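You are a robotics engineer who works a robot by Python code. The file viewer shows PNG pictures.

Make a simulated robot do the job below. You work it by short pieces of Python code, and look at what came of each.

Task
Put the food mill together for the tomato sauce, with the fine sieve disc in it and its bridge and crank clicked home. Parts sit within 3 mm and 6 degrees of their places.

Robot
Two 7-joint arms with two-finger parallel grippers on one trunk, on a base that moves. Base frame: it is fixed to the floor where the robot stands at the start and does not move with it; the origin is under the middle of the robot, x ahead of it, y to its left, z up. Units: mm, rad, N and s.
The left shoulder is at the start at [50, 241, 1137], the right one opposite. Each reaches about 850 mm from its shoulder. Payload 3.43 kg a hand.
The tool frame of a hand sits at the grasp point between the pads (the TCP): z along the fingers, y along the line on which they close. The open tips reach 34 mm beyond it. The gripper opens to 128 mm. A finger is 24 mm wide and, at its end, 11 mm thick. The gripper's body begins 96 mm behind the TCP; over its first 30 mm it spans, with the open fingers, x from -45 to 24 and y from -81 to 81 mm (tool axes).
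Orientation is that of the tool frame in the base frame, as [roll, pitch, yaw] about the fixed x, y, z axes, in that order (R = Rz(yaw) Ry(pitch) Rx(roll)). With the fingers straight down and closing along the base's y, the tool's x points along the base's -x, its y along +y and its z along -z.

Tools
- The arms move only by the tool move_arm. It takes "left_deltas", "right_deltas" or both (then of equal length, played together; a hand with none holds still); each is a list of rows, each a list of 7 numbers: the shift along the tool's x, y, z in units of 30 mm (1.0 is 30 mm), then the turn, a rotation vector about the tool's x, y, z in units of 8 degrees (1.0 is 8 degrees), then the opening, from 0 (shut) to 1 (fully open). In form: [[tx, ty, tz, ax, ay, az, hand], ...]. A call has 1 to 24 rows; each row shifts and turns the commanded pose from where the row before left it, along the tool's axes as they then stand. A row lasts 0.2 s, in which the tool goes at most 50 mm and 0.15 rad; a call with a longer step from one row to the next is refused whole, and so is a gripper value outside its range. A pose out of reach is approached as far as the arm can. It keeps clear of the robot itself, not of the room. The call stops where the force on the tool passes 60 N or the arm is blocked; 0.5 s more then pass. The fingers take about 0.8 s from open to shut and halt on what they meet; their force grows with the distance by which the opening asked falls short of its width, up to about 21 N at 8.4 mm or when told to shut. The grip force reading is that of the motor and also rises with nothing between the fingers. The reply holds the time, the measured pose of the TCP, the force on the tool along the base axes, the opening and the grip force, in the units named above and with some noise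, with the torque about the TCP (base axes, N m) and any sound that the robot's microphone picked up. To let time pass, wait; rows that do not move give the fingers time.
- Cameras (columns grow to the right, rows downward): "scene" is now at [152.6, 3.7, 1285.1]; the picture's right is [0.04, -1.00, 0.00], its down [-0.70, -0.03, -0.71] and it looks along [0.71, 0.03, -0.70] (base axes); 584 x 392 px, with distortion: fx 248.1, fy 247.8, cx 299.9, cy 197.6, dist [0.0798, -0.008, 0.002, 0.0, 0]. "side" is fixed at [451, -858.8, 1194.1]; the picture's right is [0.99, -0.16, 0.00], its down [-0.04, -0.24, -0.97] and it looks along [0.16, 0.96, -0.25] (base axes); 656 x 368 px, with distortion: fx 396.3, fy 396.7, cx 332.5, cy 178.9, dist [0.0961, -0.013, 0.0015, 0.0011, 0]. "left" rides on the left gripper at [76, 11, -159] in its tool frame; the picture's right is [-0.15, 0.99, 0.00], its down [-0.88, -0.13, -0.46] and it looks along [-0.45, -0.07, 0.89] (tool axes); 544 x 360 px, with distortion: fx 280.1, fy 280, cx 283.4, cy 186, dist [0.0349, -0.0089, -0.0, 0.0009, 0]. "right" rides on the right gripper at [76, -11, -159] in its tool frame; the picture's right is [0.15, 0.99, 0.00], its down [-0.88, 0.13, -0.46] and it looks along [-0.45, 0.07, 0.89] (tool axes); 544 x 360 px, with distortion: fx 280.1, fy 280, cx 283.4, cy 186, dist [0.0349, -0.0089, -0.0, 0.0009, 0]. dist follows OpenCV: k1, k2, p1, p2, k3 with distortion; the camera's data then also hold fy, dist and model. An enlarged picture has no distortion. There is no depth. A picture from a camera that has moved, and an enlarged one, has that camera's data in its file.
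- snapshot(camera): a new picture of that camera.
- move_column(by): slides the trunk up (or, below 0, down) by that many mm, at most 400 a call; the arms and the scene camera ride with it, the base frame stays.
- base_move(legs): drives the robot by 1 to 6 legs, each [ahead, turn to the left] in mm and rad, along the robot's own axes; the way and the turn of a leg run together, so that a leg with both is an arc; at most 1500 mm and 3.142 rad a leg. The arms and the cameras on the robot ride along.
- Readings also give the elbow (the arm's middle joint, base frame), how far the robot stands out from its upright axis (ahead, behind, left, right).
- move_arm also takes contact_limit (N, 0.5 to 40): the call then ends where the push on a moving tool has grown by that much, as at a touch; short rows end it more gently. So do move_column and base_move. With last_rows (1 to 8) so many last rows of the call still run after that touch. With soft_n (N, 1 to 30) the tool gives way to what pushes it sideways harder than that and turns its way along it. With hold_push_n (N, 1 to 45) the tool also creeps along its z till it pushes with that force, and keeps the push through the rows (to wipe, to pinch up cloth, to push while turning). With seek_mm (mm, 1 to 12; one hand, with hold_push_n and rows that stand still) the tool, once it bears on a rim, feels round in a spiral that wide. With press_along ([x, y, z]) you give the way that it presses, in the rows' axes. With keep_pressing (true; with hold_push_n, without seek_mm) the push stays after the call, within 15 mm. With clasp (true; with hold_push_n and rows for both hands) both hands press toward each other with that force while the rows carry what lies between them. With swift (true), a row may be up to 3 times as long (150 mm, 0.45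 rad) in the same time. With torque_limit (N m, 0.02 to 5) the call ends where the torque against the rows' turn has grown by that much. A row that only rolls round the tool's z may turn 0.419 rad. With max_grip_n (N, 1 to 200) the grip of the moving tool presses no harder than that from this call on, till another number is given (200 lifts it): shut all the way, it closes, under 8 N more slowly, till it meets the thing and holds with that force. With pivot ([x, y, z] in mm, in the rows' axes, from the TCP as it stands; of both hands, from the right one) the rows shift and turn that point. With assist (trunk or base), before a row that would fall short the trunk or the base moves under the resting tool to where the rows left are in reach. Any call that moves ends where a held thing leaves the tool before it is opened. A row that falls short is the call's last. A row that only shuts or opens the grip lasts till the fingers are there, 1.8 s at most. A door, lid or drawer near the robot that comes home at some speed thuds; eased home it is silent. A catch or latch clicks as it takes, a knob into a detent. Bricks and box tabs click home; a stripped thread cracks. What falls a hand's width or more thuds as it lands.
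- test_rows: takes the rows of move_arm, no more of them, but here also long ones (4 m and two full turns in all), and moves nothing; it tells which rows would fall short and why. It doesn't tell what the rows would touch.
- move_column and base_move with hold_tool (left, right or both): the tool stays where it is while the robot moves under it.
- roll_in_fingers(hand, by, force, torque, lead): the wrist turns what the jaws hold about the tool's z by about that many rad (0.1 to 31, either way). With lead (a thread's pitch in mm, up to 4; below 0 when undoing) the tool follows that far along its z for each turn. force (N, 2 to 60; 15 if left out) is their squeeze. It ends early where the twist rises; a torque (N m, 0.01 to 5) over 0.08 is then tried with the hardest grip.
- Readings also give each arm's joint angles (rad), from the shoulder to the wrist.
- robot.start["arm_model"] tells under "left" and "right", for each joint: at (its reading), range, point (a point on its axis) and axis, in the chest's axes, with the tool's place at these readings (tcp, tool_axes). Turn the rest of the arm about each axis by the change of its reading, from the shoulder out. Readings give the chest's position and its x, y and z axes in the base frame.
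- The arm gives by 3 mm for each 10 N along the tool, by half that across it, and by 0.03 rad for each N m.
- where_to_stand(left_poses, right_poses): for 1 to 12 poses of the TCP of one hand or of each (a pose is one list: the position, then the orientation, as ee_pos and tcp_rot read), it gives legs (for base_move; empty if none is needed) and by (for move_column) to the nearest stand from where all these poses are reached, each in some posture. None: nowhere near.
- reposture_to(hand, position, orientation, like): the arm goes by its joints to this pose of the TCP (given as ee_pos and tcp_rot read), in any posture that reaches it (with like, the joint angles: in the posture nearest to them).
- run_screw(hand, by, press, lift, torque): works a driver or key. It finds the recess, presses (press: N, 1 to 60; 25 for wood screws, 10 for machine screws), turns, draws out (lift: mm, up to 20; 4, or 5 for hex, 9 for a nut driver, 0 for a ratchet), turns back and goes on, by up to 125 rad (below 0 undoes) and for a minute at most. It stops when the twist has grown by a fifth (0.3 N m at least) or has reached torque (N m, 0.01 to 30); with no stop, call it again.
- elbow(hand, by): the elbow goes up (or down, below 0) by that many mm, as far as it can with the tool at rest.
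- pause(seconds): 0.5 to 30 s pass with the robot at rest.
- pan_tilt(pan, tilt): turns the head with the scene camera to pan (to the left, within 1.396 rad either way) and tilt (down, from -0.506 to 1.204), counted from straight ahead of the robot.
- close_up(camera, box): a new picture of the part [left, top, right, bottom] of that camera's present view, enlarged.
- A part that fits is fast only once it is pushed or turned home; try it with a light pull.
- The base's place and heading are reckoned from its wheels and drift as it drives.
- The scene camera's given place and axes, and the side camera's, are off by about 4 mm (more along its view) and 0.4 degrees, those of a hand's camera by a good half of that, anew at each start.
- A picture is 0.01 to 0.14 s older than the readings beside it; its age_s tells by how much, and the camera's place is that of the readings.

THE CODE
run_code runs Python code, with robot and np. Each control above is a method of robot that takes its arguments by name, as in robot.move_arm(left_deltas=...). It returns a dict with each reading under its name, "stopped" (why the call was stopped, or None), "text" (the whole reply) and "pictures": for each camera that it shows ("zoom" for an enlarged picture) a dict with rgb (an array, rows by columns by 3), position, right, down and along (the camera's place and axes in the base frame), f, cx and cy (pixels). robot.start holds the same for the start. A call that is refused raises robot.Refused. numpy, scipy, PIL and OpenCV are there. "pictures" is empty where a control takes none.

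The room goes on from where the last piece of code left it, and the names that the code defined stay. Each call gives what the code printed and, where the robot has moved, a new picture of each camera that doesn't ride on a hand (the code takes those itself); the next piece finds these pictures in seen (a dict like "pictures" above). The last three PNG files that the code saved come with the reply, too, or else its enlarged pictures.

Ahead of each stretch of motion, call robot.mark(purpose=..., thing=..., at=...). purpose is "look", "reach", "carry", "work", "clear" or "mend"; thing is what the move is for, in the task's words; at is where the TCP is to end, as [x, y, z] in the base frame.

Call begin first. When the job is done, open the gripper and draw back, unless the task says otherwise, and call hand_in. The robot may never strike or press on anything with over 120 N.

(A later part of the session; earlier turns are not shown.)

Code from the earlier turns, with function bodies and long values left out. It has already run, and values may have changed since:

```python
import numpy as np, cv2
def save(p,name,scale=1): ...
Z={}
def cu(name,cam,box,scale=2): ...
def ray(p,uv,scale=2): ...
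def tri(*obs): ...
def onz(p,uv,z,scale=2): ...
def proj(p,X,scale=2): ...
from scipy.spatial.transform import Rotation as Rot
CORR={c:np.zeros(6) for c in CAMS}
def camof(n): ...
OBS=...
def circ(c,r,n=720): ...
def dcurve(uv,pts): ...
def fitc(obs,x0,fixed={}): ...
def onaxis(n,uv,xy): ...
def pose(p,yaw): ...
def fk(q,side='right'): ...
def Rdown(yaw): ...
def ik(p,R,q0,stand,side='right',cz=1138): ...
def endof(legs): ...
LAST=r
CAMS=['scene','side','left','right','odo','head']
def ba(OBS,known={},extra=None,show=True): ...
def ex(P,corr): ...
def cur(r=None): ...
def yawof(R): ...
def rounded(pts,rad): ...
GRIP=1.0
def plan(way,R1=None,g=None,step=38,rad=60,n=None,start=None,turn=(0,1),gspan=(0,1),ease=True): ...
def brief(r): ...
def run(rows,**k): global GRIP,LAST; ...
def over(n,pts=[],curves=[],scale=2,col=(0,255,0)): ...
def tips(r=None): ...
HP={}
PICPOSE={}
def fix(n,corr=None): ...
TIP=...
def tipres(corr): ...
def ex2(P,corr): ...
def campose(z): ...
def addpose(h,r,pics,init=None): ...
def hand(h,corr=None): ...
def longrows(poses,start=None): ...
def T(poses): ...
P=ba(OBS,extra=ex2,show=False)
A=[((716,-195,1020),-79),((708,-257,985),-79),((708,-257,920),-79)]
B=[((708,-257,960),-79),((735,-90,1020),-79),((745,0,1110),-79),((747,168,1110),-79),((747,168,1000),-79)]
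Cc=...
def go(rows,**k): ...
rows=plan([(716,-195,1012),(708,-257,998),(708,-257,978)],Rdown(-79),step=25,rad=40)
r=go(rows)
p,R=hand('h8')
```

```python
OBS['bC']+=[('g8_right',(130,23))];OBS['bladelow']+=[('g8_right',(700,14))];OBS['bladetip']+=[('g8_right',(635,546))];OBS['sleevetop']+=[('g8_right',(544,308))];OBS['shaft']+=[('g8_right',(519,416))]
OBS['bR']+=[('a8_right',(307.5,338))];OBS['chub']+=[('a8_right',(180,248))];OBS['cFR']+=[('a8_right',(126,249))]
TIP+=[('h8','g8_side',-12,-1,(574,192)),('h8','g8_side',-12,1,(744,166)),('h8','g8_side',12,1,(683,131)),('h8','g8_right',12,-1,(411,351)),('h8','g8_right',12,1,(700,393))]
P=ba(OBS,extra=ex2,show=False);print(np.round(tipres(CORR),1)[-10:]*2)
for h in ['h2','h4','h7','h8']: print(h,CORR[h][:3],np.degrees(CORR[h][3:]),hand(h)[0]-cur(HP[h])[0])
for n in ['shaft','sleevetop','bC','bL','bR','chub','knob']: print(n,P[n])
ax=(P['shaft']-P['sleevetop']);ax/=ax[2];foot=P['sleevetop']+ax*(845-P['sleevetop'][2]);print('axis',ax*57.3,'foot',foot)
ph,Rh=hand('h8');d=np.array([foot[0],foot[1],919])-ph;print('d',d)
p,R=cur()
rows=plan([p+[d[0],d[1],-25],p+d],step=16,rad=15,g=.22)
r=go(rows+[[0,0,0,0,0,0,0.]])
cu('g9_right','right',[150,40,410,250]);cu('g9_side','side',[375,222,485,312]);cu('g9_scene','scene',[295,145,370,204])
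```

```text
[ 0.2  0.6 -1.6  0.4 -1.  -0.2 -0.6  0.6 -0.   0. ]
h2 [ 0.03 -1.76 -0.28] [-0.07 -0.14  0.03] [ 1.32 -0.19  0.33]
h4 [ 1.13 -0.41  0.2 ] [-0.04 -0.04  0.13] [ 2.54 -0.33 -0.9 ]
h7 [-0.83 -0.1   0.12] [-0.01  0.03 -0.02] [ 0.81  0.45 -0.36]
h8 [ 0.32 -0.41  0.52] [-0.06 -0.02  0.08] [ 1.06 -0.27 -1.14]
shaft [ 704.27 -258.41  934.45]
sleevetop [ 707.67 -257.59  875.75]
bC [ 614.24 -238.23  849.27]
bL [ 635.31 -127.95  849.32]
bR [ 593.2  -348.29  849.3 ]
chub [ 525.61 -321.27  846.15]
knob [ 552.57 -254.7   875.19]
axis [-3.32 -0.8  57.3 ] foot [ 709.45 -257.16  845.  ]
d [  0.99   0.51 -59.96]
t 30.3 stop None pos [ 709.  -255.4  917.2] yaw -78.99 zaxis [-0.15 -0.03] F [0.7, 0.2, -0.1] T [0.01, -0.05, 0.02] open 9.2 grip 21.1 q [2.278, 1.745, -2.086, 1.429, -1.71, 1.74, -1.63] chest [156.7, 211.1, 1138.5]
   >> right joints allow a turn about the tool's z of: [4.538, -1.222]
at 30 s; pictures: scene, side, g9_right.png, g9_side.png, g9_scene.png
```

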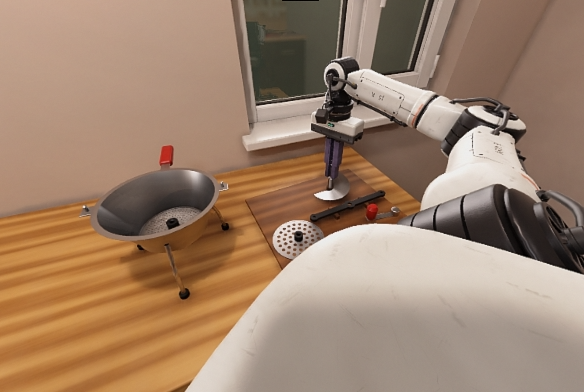

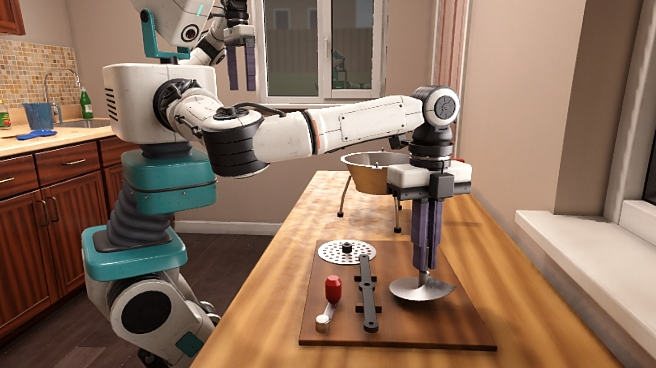

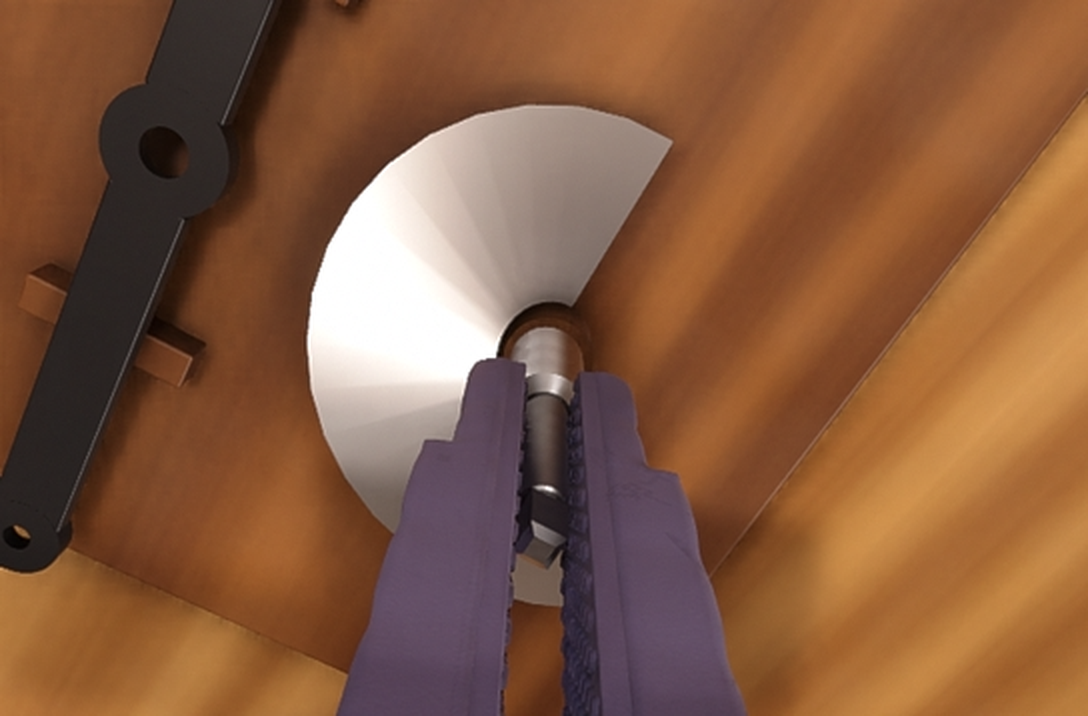

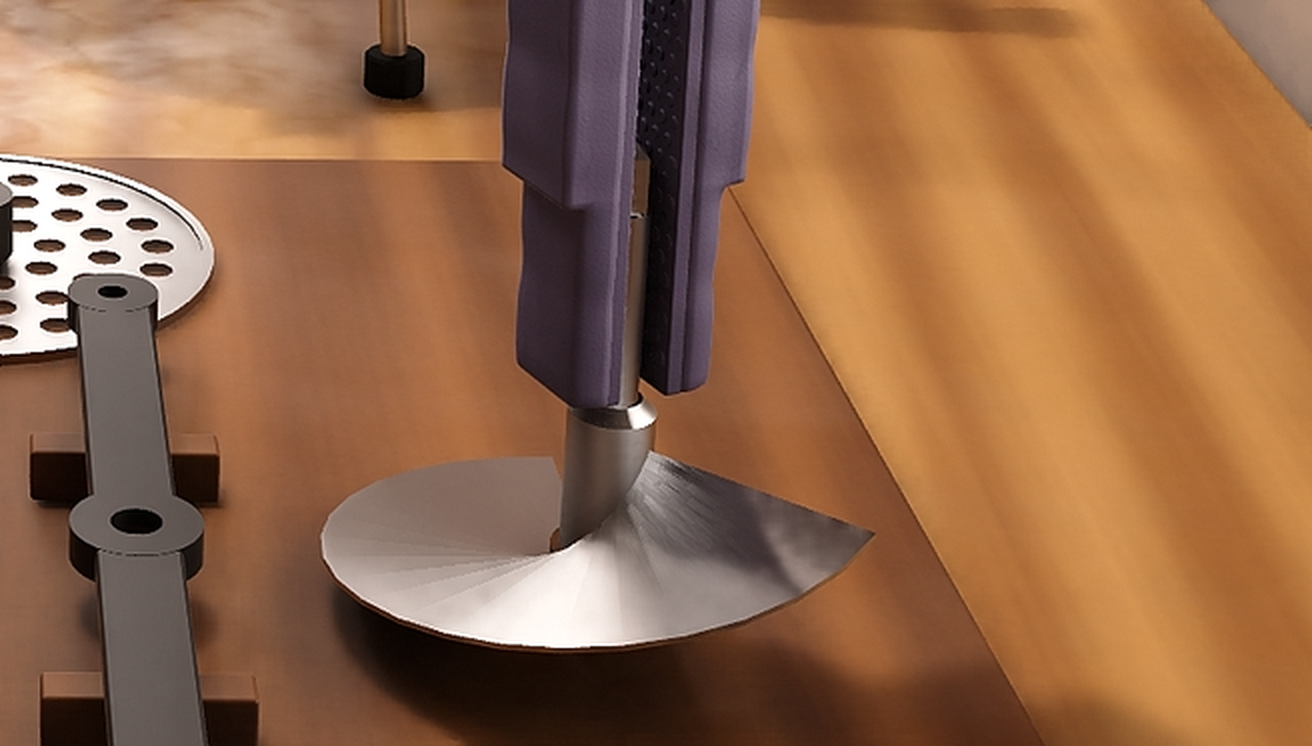

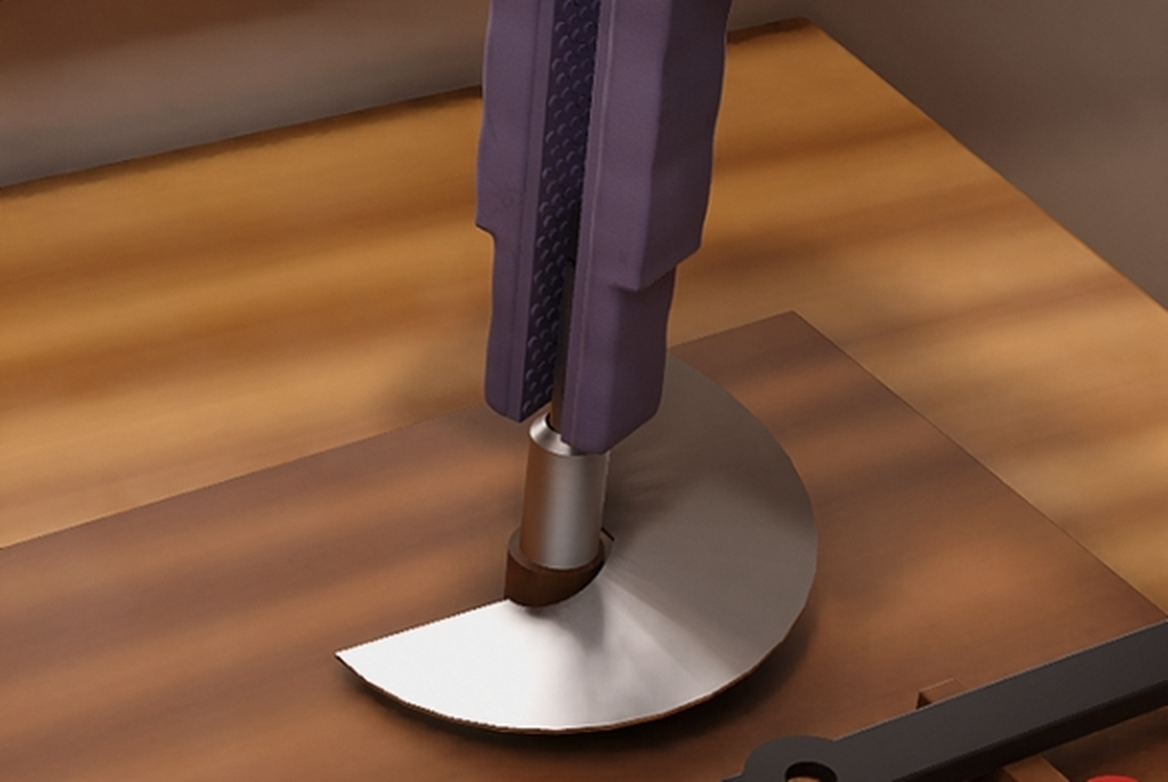

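```python
addpose('h9',LAST,['g9_right'],'h8');CAMS.remove('h9');print(hand('h9')[0])
p,R=cur()
robot.mark(purpose='carry',thing='blade shaft',at=[747,169,996])
way=[(p[0],p[1],985),(738,-120,1035),(750,-45,1115),(747,169,1115),(747,169,1032)]
pa=rounded([p]+way,40);print([ (round(a[1]),round(a[2])) for a in pa if -60<a[1]<10])
rows=plan(way,Rdown(-79),step=32,rad=40);print(len(rows))
r=go(rows)
cu('g10_right','right',[130,10,430,260]);cu('g10_side','side',[330,128,435,198]);cu('g10_scene','scene',[115,175,215,245])
addpose('h10',LAST,['g10_right'],'h4');print(hand('h10')[0],hand('h10')[1][:,2]*57.3)
```

```text
[ 709.19 -256.04  918.77]
[(-56, 1100), (-51, 1103), (-45, 1106), (-39, 1109), (-32, 1111), (-26, 1113), (-19, 1114), (-12, 1115), (-5, 1115)]
21
t 35.0 stop None pos [ 744.7  168.3 1033.6] yaw -78.93 zaxis [0.1  0.25] F [-0.2, -0.6, -1.1] T [0.02, -0.02, -0.05] open 9.2 grip 21.2 q [2.07, 0.764, -1.916, 1.428, -1.222, 1.63, -0.721] chest [156.7, 211.1, 1138.3]
   >> right joints allow a turn about the tool's z of: [3.84, -2.269]
[ 748.04  169.46 1034.87] [  0.09   0.16 -57.3 ]
at 35 s; pictures: scene, side, g10_right.png, g10_side.png, g10_scene.png
```

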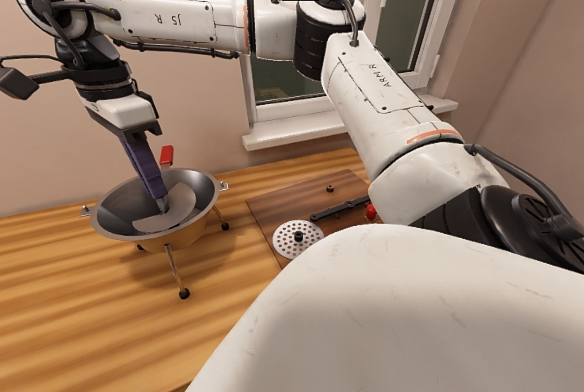

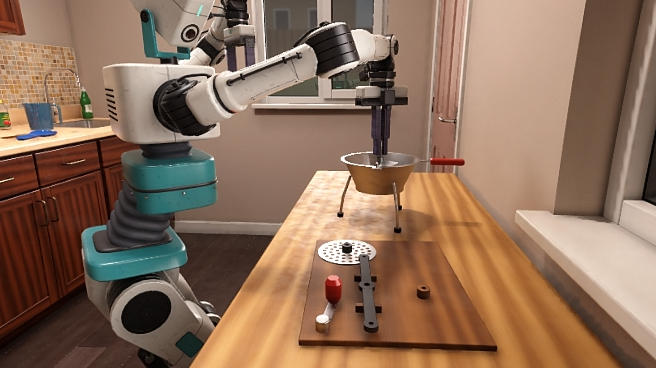

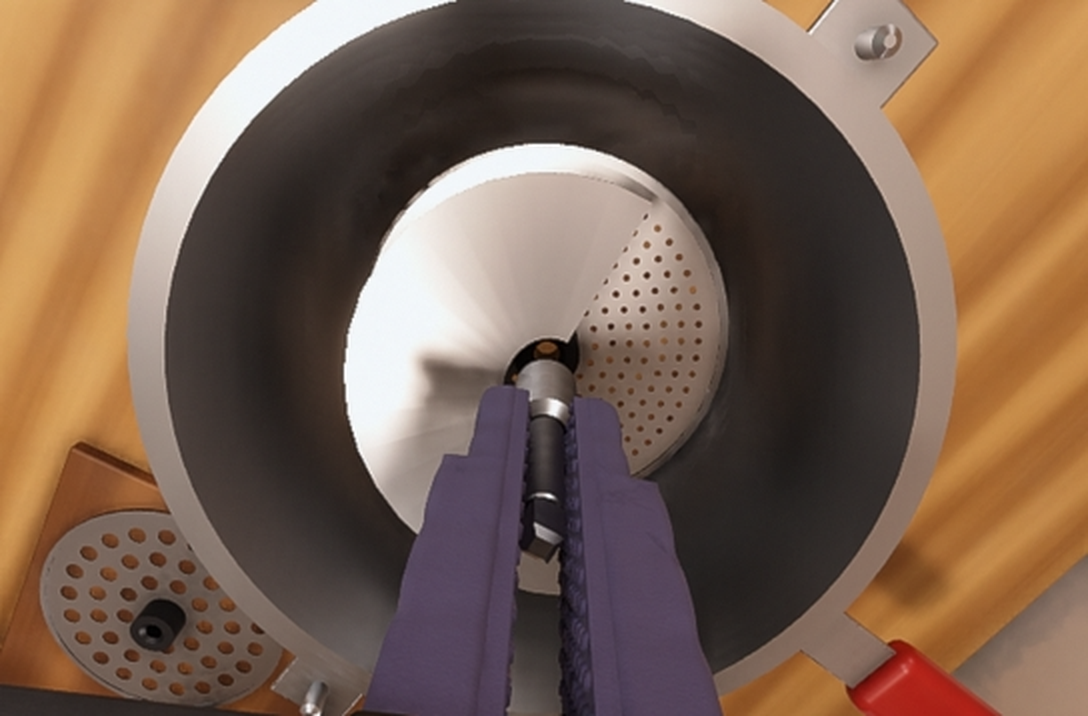

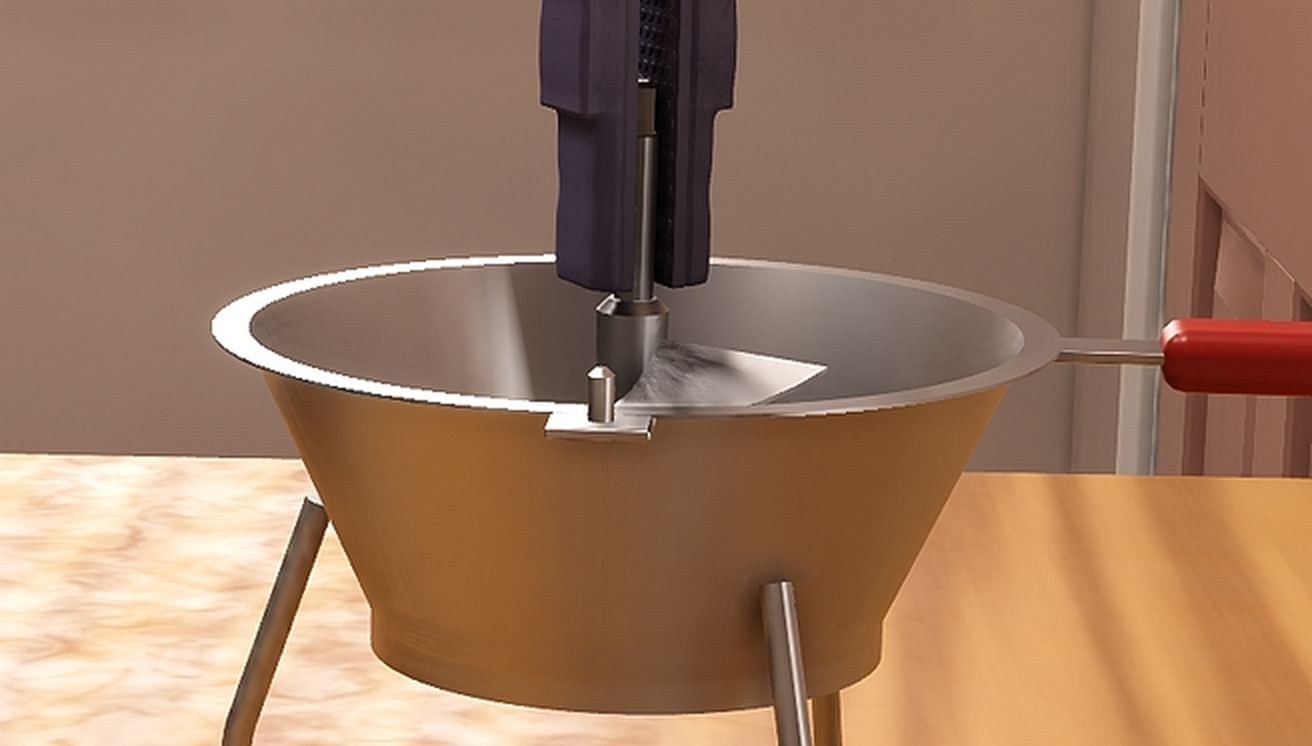

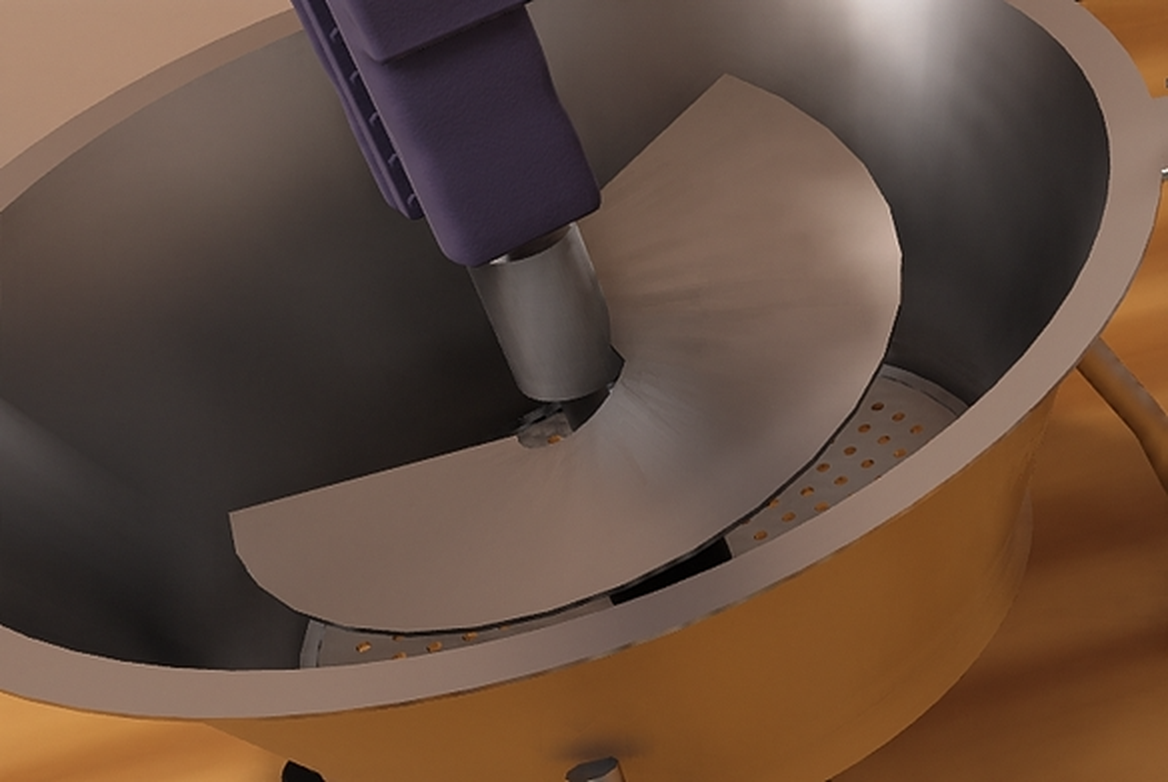

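```python
OBS['pinF']+=[('g10_right',(892,40))];OBS['pinFb']+=[('g10_right',(869,46))];OBS['coarse']+=[('g10_right',(153,631))];OBS['pinNb']+=[('g10_right',(319,688))]
P=ba(OBS,extra=ex2,show=False)
for h in ['h4','h10']: print(h,CORR[h][:3],np.degrees(CORR[h][3:]),hand(h)[0])
print([proj(fix('g10_right'),P[n]) for n in('pinF','pinFb','coarse','pinNb','pinN')])
print('C',(P['pinF']+P['pinN']+P['pinFb']+P['pinNb'])/4)
def intool(n,uv,z):
    p,R=hand(PICPOSE[n]);c,d=ray(fix(n),uv);c=R.T@(c-p);d=R.T@d;return c+d*(z-c[2])/d[2]
print('blade edge',intool('g9_right',(672,141),83),intool('g9_right',(572,306),83),intool('g10_right',(567,341),83))
print('top',intool('g9_right',(539,549),-16),intool('g10_right',(539,547),-16))
print('sleeve bottom',intool('g10_right',(548,360),71))
print('hub hole bottom',onz(fix('g10_right'),(546.5,349),907))
CORR['h5']=CORR['h4'].copy();print(onz(fix('g5_right'),(544,461),926))
cu('g10b_right','right',[240,105,330,165]);PICPOSE['g10b_right']='h10'
over('g10b_right',[],[circ([748.1,167.6,907],4),circ([748.1,167.6,909],11)])
save(Z['g6_right'],'g6.png',2)
```

```text
h4 [ 1.05 -0.15  0.23] [-0.04 -0.04  0.13] [748.77 167.03 990.53]
h10 [ 0.86 -0.84 -0.91] [-0.15  0.13  0.02] [ 747.77  169.03 1033.77]
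[array([891.06,  40.74]), array([869.83,  45.31]), array([152.06, 631.69]), array([319.9 , 687.55]), array([306.75, 716.68])]
C [747.46 167.63 995.66]
blade edge [53.24 21.67 83.  ] [11.18  4.86 83.  ] [11.47  4.54 83.  ]
top [ -2.41  -0.12 -16.  ] [ -2.5   -0.33 -16.  ]
sleeve bottom [ 8.53 -0.67 71.  ]
hub hole bottom [748.89 164.67 907.  ]
[748.18 168.12 926.  ]
at 35 s; pictures: g10b_right.png, g6.png
```

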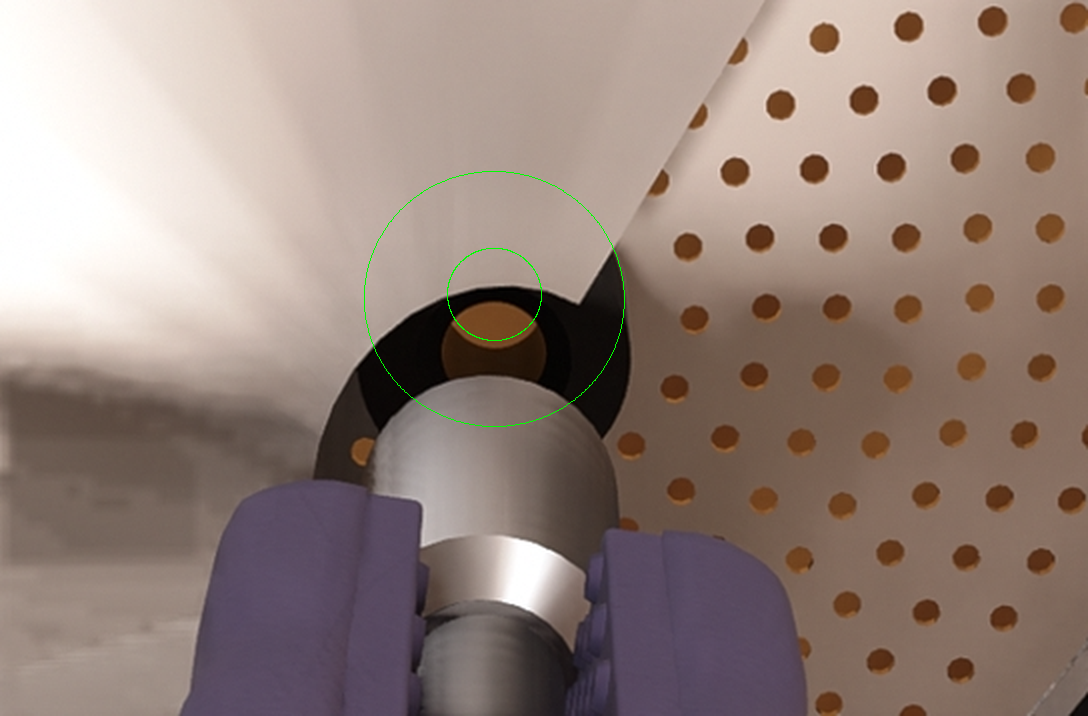

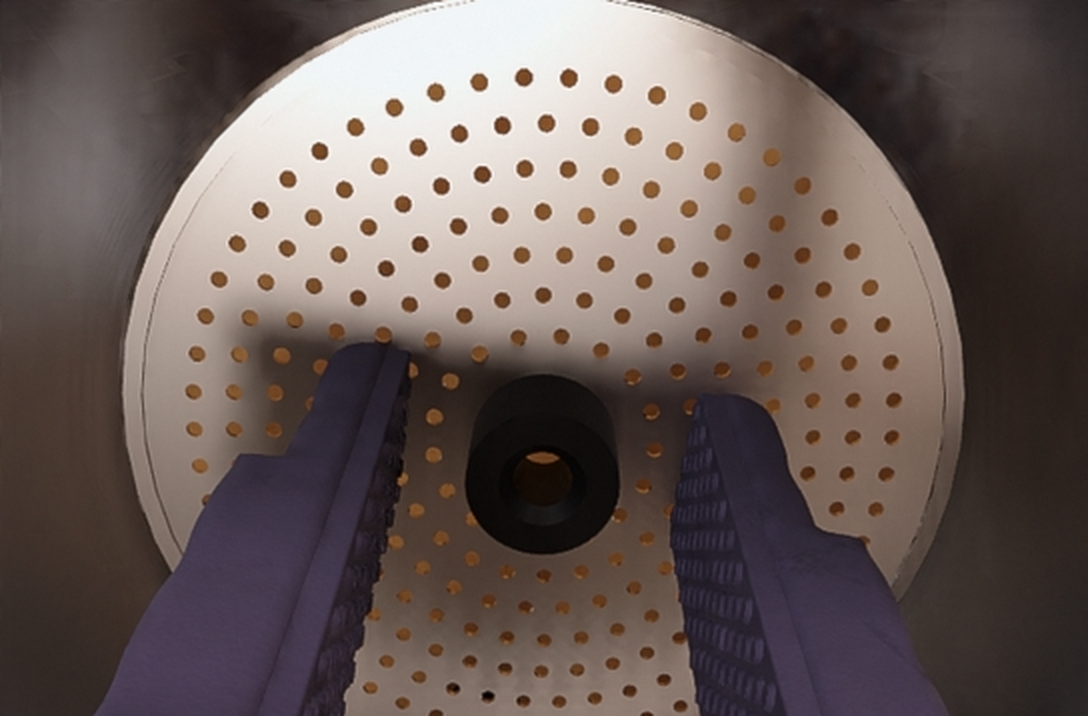

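```python
p,R=cur()
q=p+[.4,-1.1,-32]
rows=plan([p+[.4,-1.1,-10],q],step=4.6,rad=5,ease=False)
rows+=plan([q+[0,0,-9]],start=(q,R),step=1.8,ease=False)
r=go(rows,contact_limit=4)
cu('g11_right','right',[180,60,380,210]);cu('g11_side','side',[330,128,435,198]);cu('g11_scene','scene',[115,175,215,245])
addpose('h11',LAST,['g11_right'],'h10');CAMS.remove('h11');print(hand('h11')[0],hand('h11')[1][:,2]*57.3)
```

```text
t 38.0 stop stopped in row 12 (right hand): the force on the tool changed by as much as was asked; the commanded pose now lies on the row's line, as far along as the tool got pos [745.5 166.7 997. ] yaw -78.93 zaxis [0.1  0.25] F [0.7, -0.3, 0.8] T [0.01, -0.03, 0.03] open 9.2 grip 20.7 q [2.009, 0.791, -1.93, 1.477, -1.265, 1.56, -0.703] chest [156.6, 211.1, 1138.3]
   >> right joints allow a turn about the tool's z of: [3.84, -2.269]
   >> stopped in row 12 (right hand): the force on the tool changed by as much as was asked; the commanded pose now lies on the row's line, as far along as the tool got
[748.23 167.38 996.05] [ -0.08   0.06 -57.3 ]
at 38 s; pictures: scene, side, g11_right.png, g11_side.png, g11_scene.png
```

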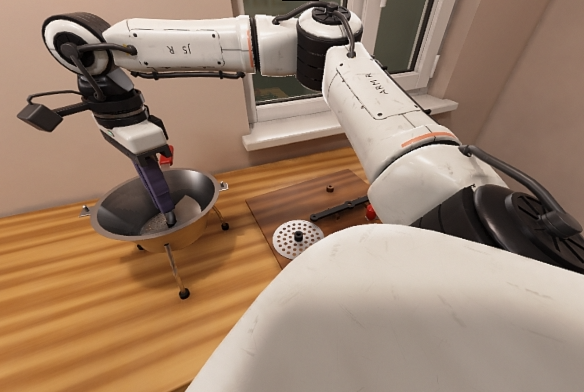

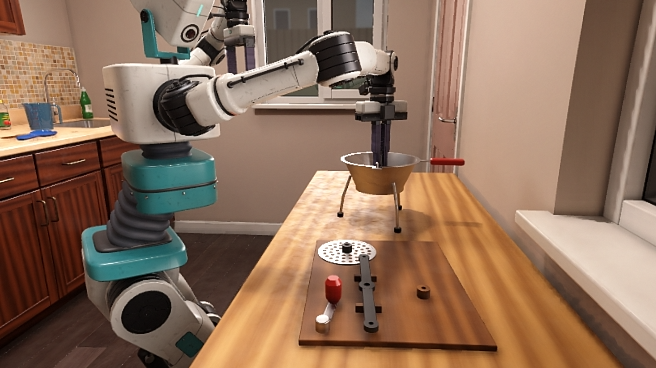

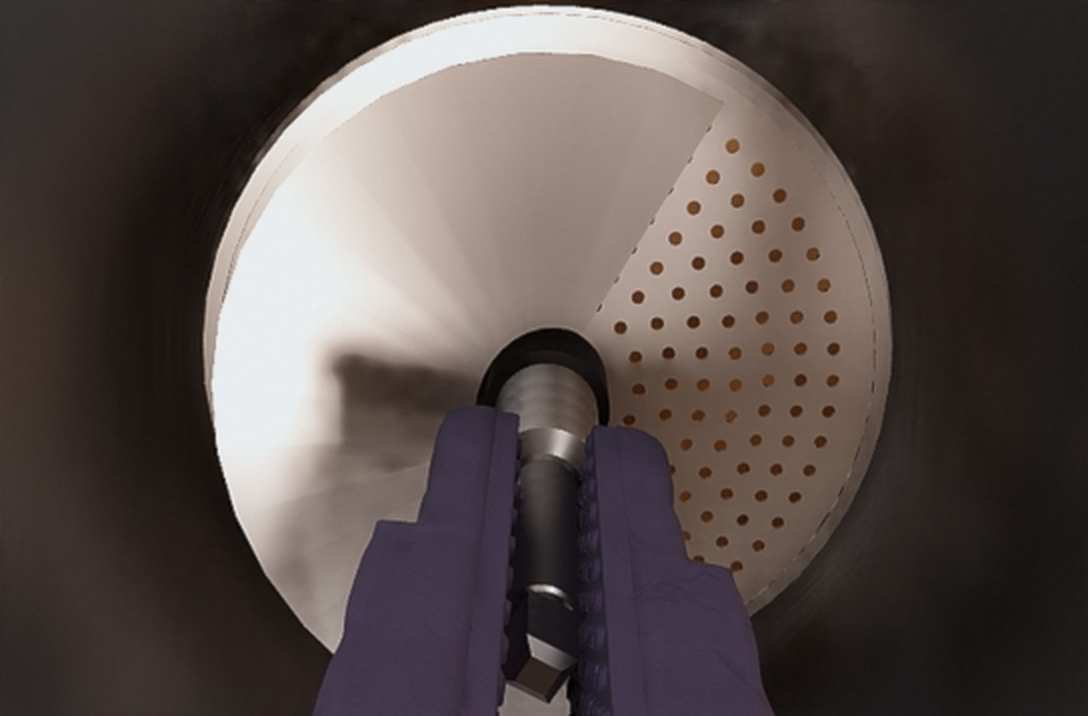

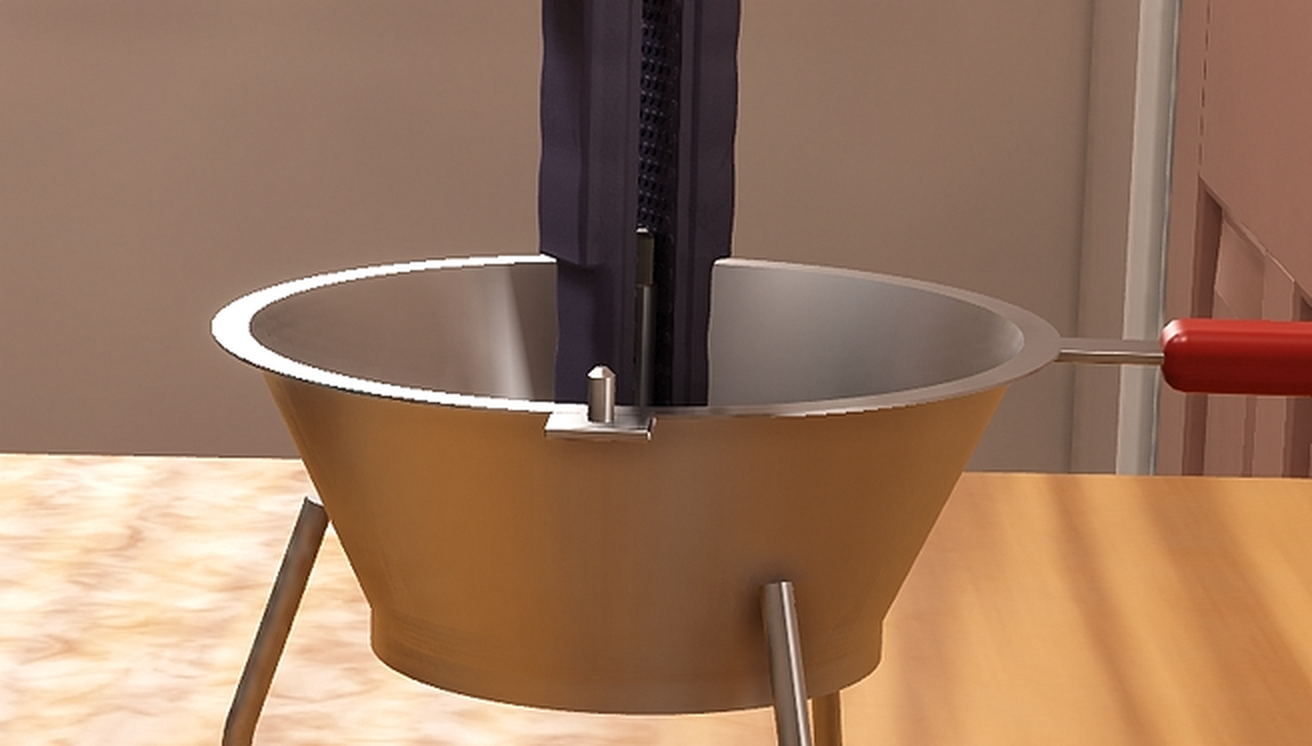

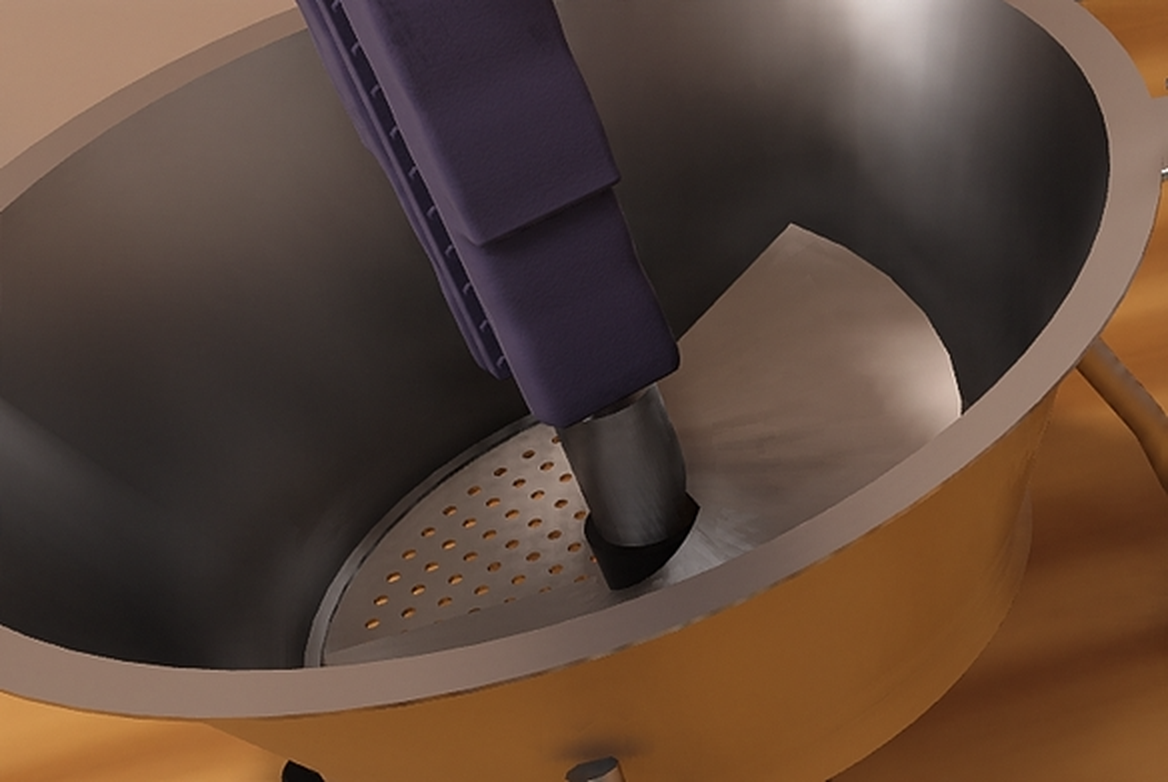

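```python
p,R=cur()
robot.mark(purpose='clear',thing='blade shaft',at=[745,167,1065])
run([[0,0,0,0,0,0,.17],[0,0,0,0,0,0,.27]])
robot.mark(purpose='reach',thing='bridge',at=[608,-265,872])
way=[(p[0],p[1],1082),(665,60,1072),(622,-100,975),(608,-264.5,945),(608,-264.5,903)]
rows=plan(way,Rdown(-100.8),step=38,rad=40,turn=(.15,.9));print(len(rows))
r=go(rows)
cu('g12_right','right',[150,0,410,270]);cu('g12_side','side',[330,128,435,198]);cu('g12_scene','scene',[115,165,215,235])
addpose('h12',LAST,['g12_right'],'h8');print(hand('h12')[0],hand('h12')[1][:,2]*57.3,yawof(hand('h12')[1]))
for n in ['bL','bC','bR']: print(n,proj(fix('g12_right'),P[n]))
```

```text
t 39.4 stop None pos [745.4 166.7 997. ] yaw -78.93 zaxis [0.1  0.25] F [0.8, 0.5, -0.1] T [0.02, 0.0, -0.01] open 34.4 grip 0.1 q [2.009, 0.791, -1.93, 1.477, -1.265, 1.56, -0.703] chest [156.6, 211.2, 1138.3]
   >> right_mean force: [-0.04, 0.08, 0.15]
   >> right joints allow a turn about the tool's z of: [3.84, -2.269]
18
t 43.4 stop None pos [ 606.9 -264.1  904.3] yaw -100.47 zaxis [ 0.03 -0.01] F [0.0, -0.5, 0.1] T [-0.02, -0.01, 0.0] open 34.4 grip 0.0 q [1.744, 2.053, -1.658, 1.796, -1.635, 1.653, -1.21] chest [156.5, 212.4, 1141.5]
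   >> right joints allow a turn about the tool's z of: [4.189, -1.745]
[ 607.47 -263.96  906.01] [  0.08  -0.07 -57.3 ] -100.5655481275829
bL [ 650.08 -207.01]
bC [565.07 314.13]
bR [513.16 632.12]
at 43 s; pictures: scene, side, g12_right.png, g12_side.png, g12_scene.png
```

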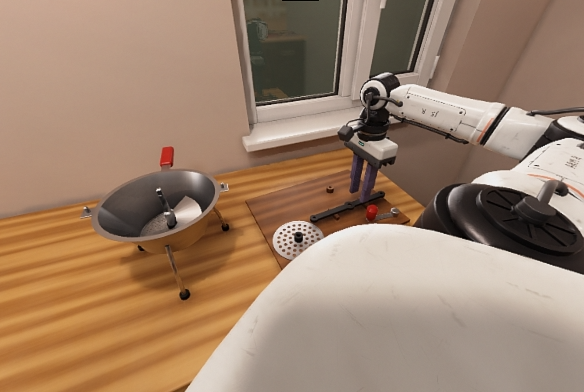

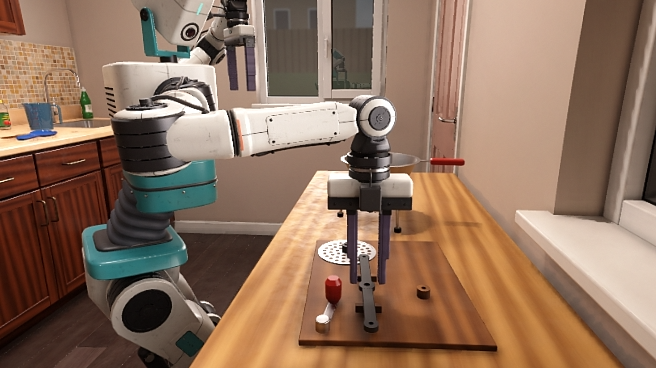

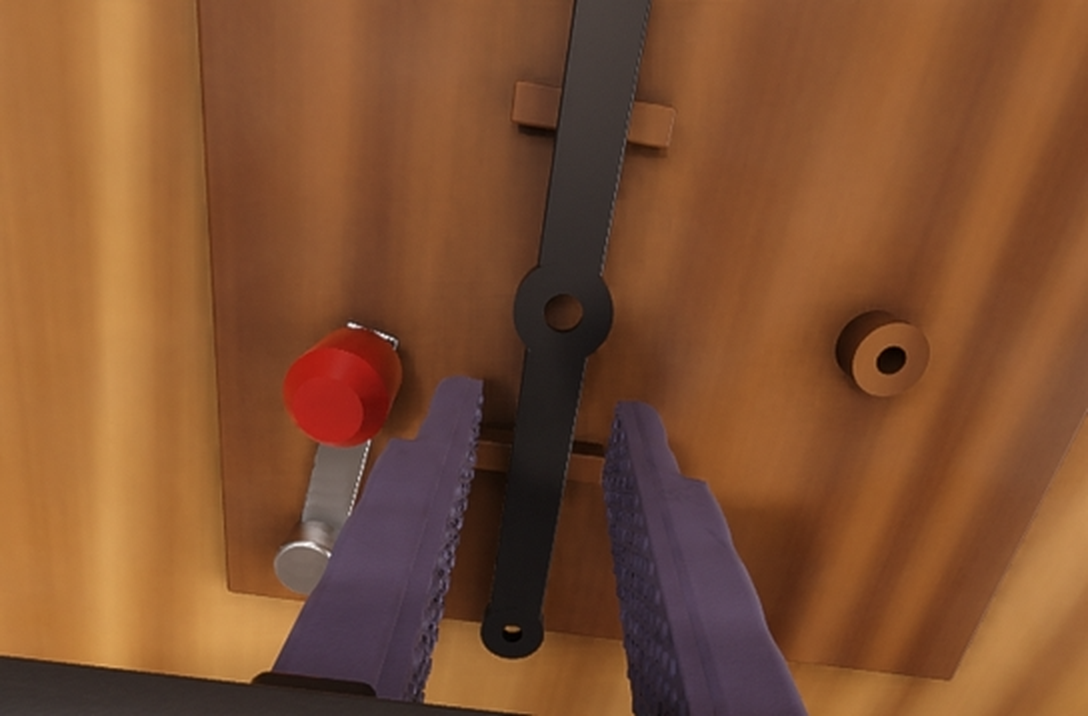

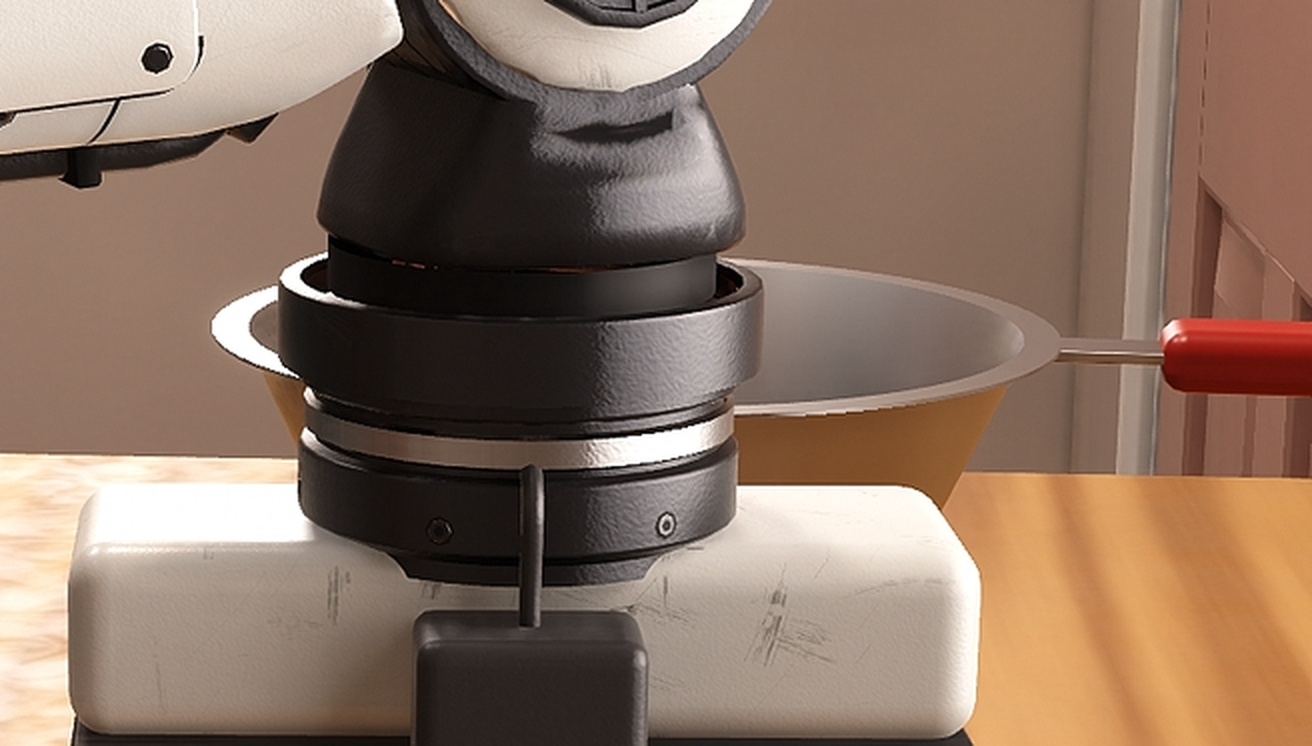

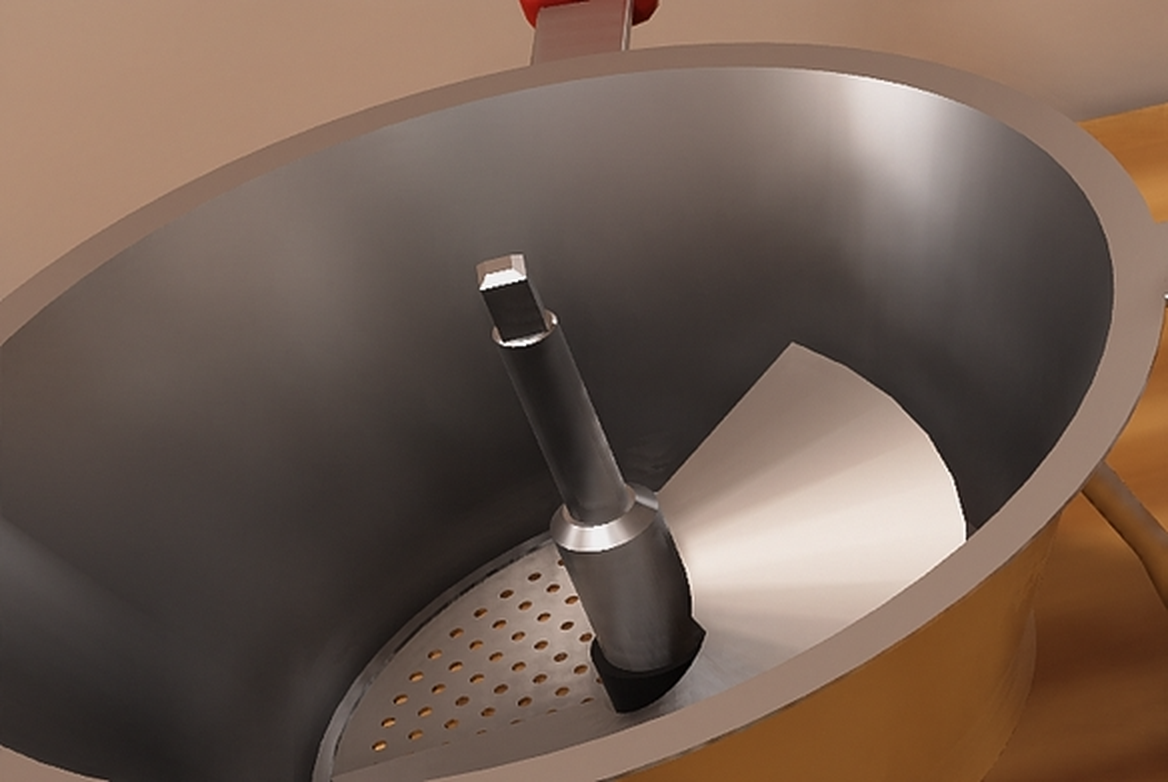

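```python
OBS['bC']+=[('g12_right',(563.5,312))];OBS['bR']+=[('g12_right',(512,633))];OBS['cFR']+=[('g12_right',(229,591))];OBS['knob']+=[('g12_right',(327,409))]
P=ba(OBS,extra=ex2,show=False)
ph,Rh=hand('h12');print(ph,yawof(Rh),P['bC'],P['bR'])
v=P['bL']-P['bR'];v/=np.linalg.norm(v);print(np.degrees(np.arctan2(v[1],v[0]))-180)
print('shaft top in bowl',onz(fix('g12_scene'),(500,265),1012.3))
t=P['bC']-27*v;t[2]=870.5;d=t-ph;print(d)
p,R=cur()
rows=plan([p+[d[0],d[1],-15],p+d],step=12,rad=10)
r=go(rows+[[0,0,0,0,0,0,0.]])
cu('g13_right','right',[150,0,410,270]);cu('g13_side','side',[320,240,420,340]);cu('g13_scene','scene',[300,170,400,230])
addpose('h13',LAST,['g13_right'],'h12');CAMS.remove('h13');print(hand('h13')[0],hand('h13')[1][:,2]*57.3,yawof(hand('h13')[1]))
```

```text
[ 607.84 -264.65  904.54] -100.70567722611459 [ 613.99 -237.79  849.7 ] [ 592.94 -347.82  849.73]
-100.8191423385315
shaft top in bowl [ 747.59  165.76 1012.3 ]
[  1.08   0.34 -34.04]
t 45.4 stop None pos [ 608.8 -263.3  869.5] yaw -100.76 zaxis [ 0.01 -0.06] F [0.2, -0.4, -0.2] T [0.0, -0.02, -0.01] open 16.9 grip 21.1 q [1.716, 2.046, -1.758, 1.785, -1.649, 1.529, -1.208] chest [156.5, 212.4, 1141.5]
   >> right joints allow a turn about the tool's z of: [4.189, -1.745]
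[ 609.69 -264.24  868.14] [ -0.02  -0.08 -57.3 ] -100.71702469517174
at 45 s; pictures: scene, side, g13_right.png, g13_side.png, g13_scene.png
```

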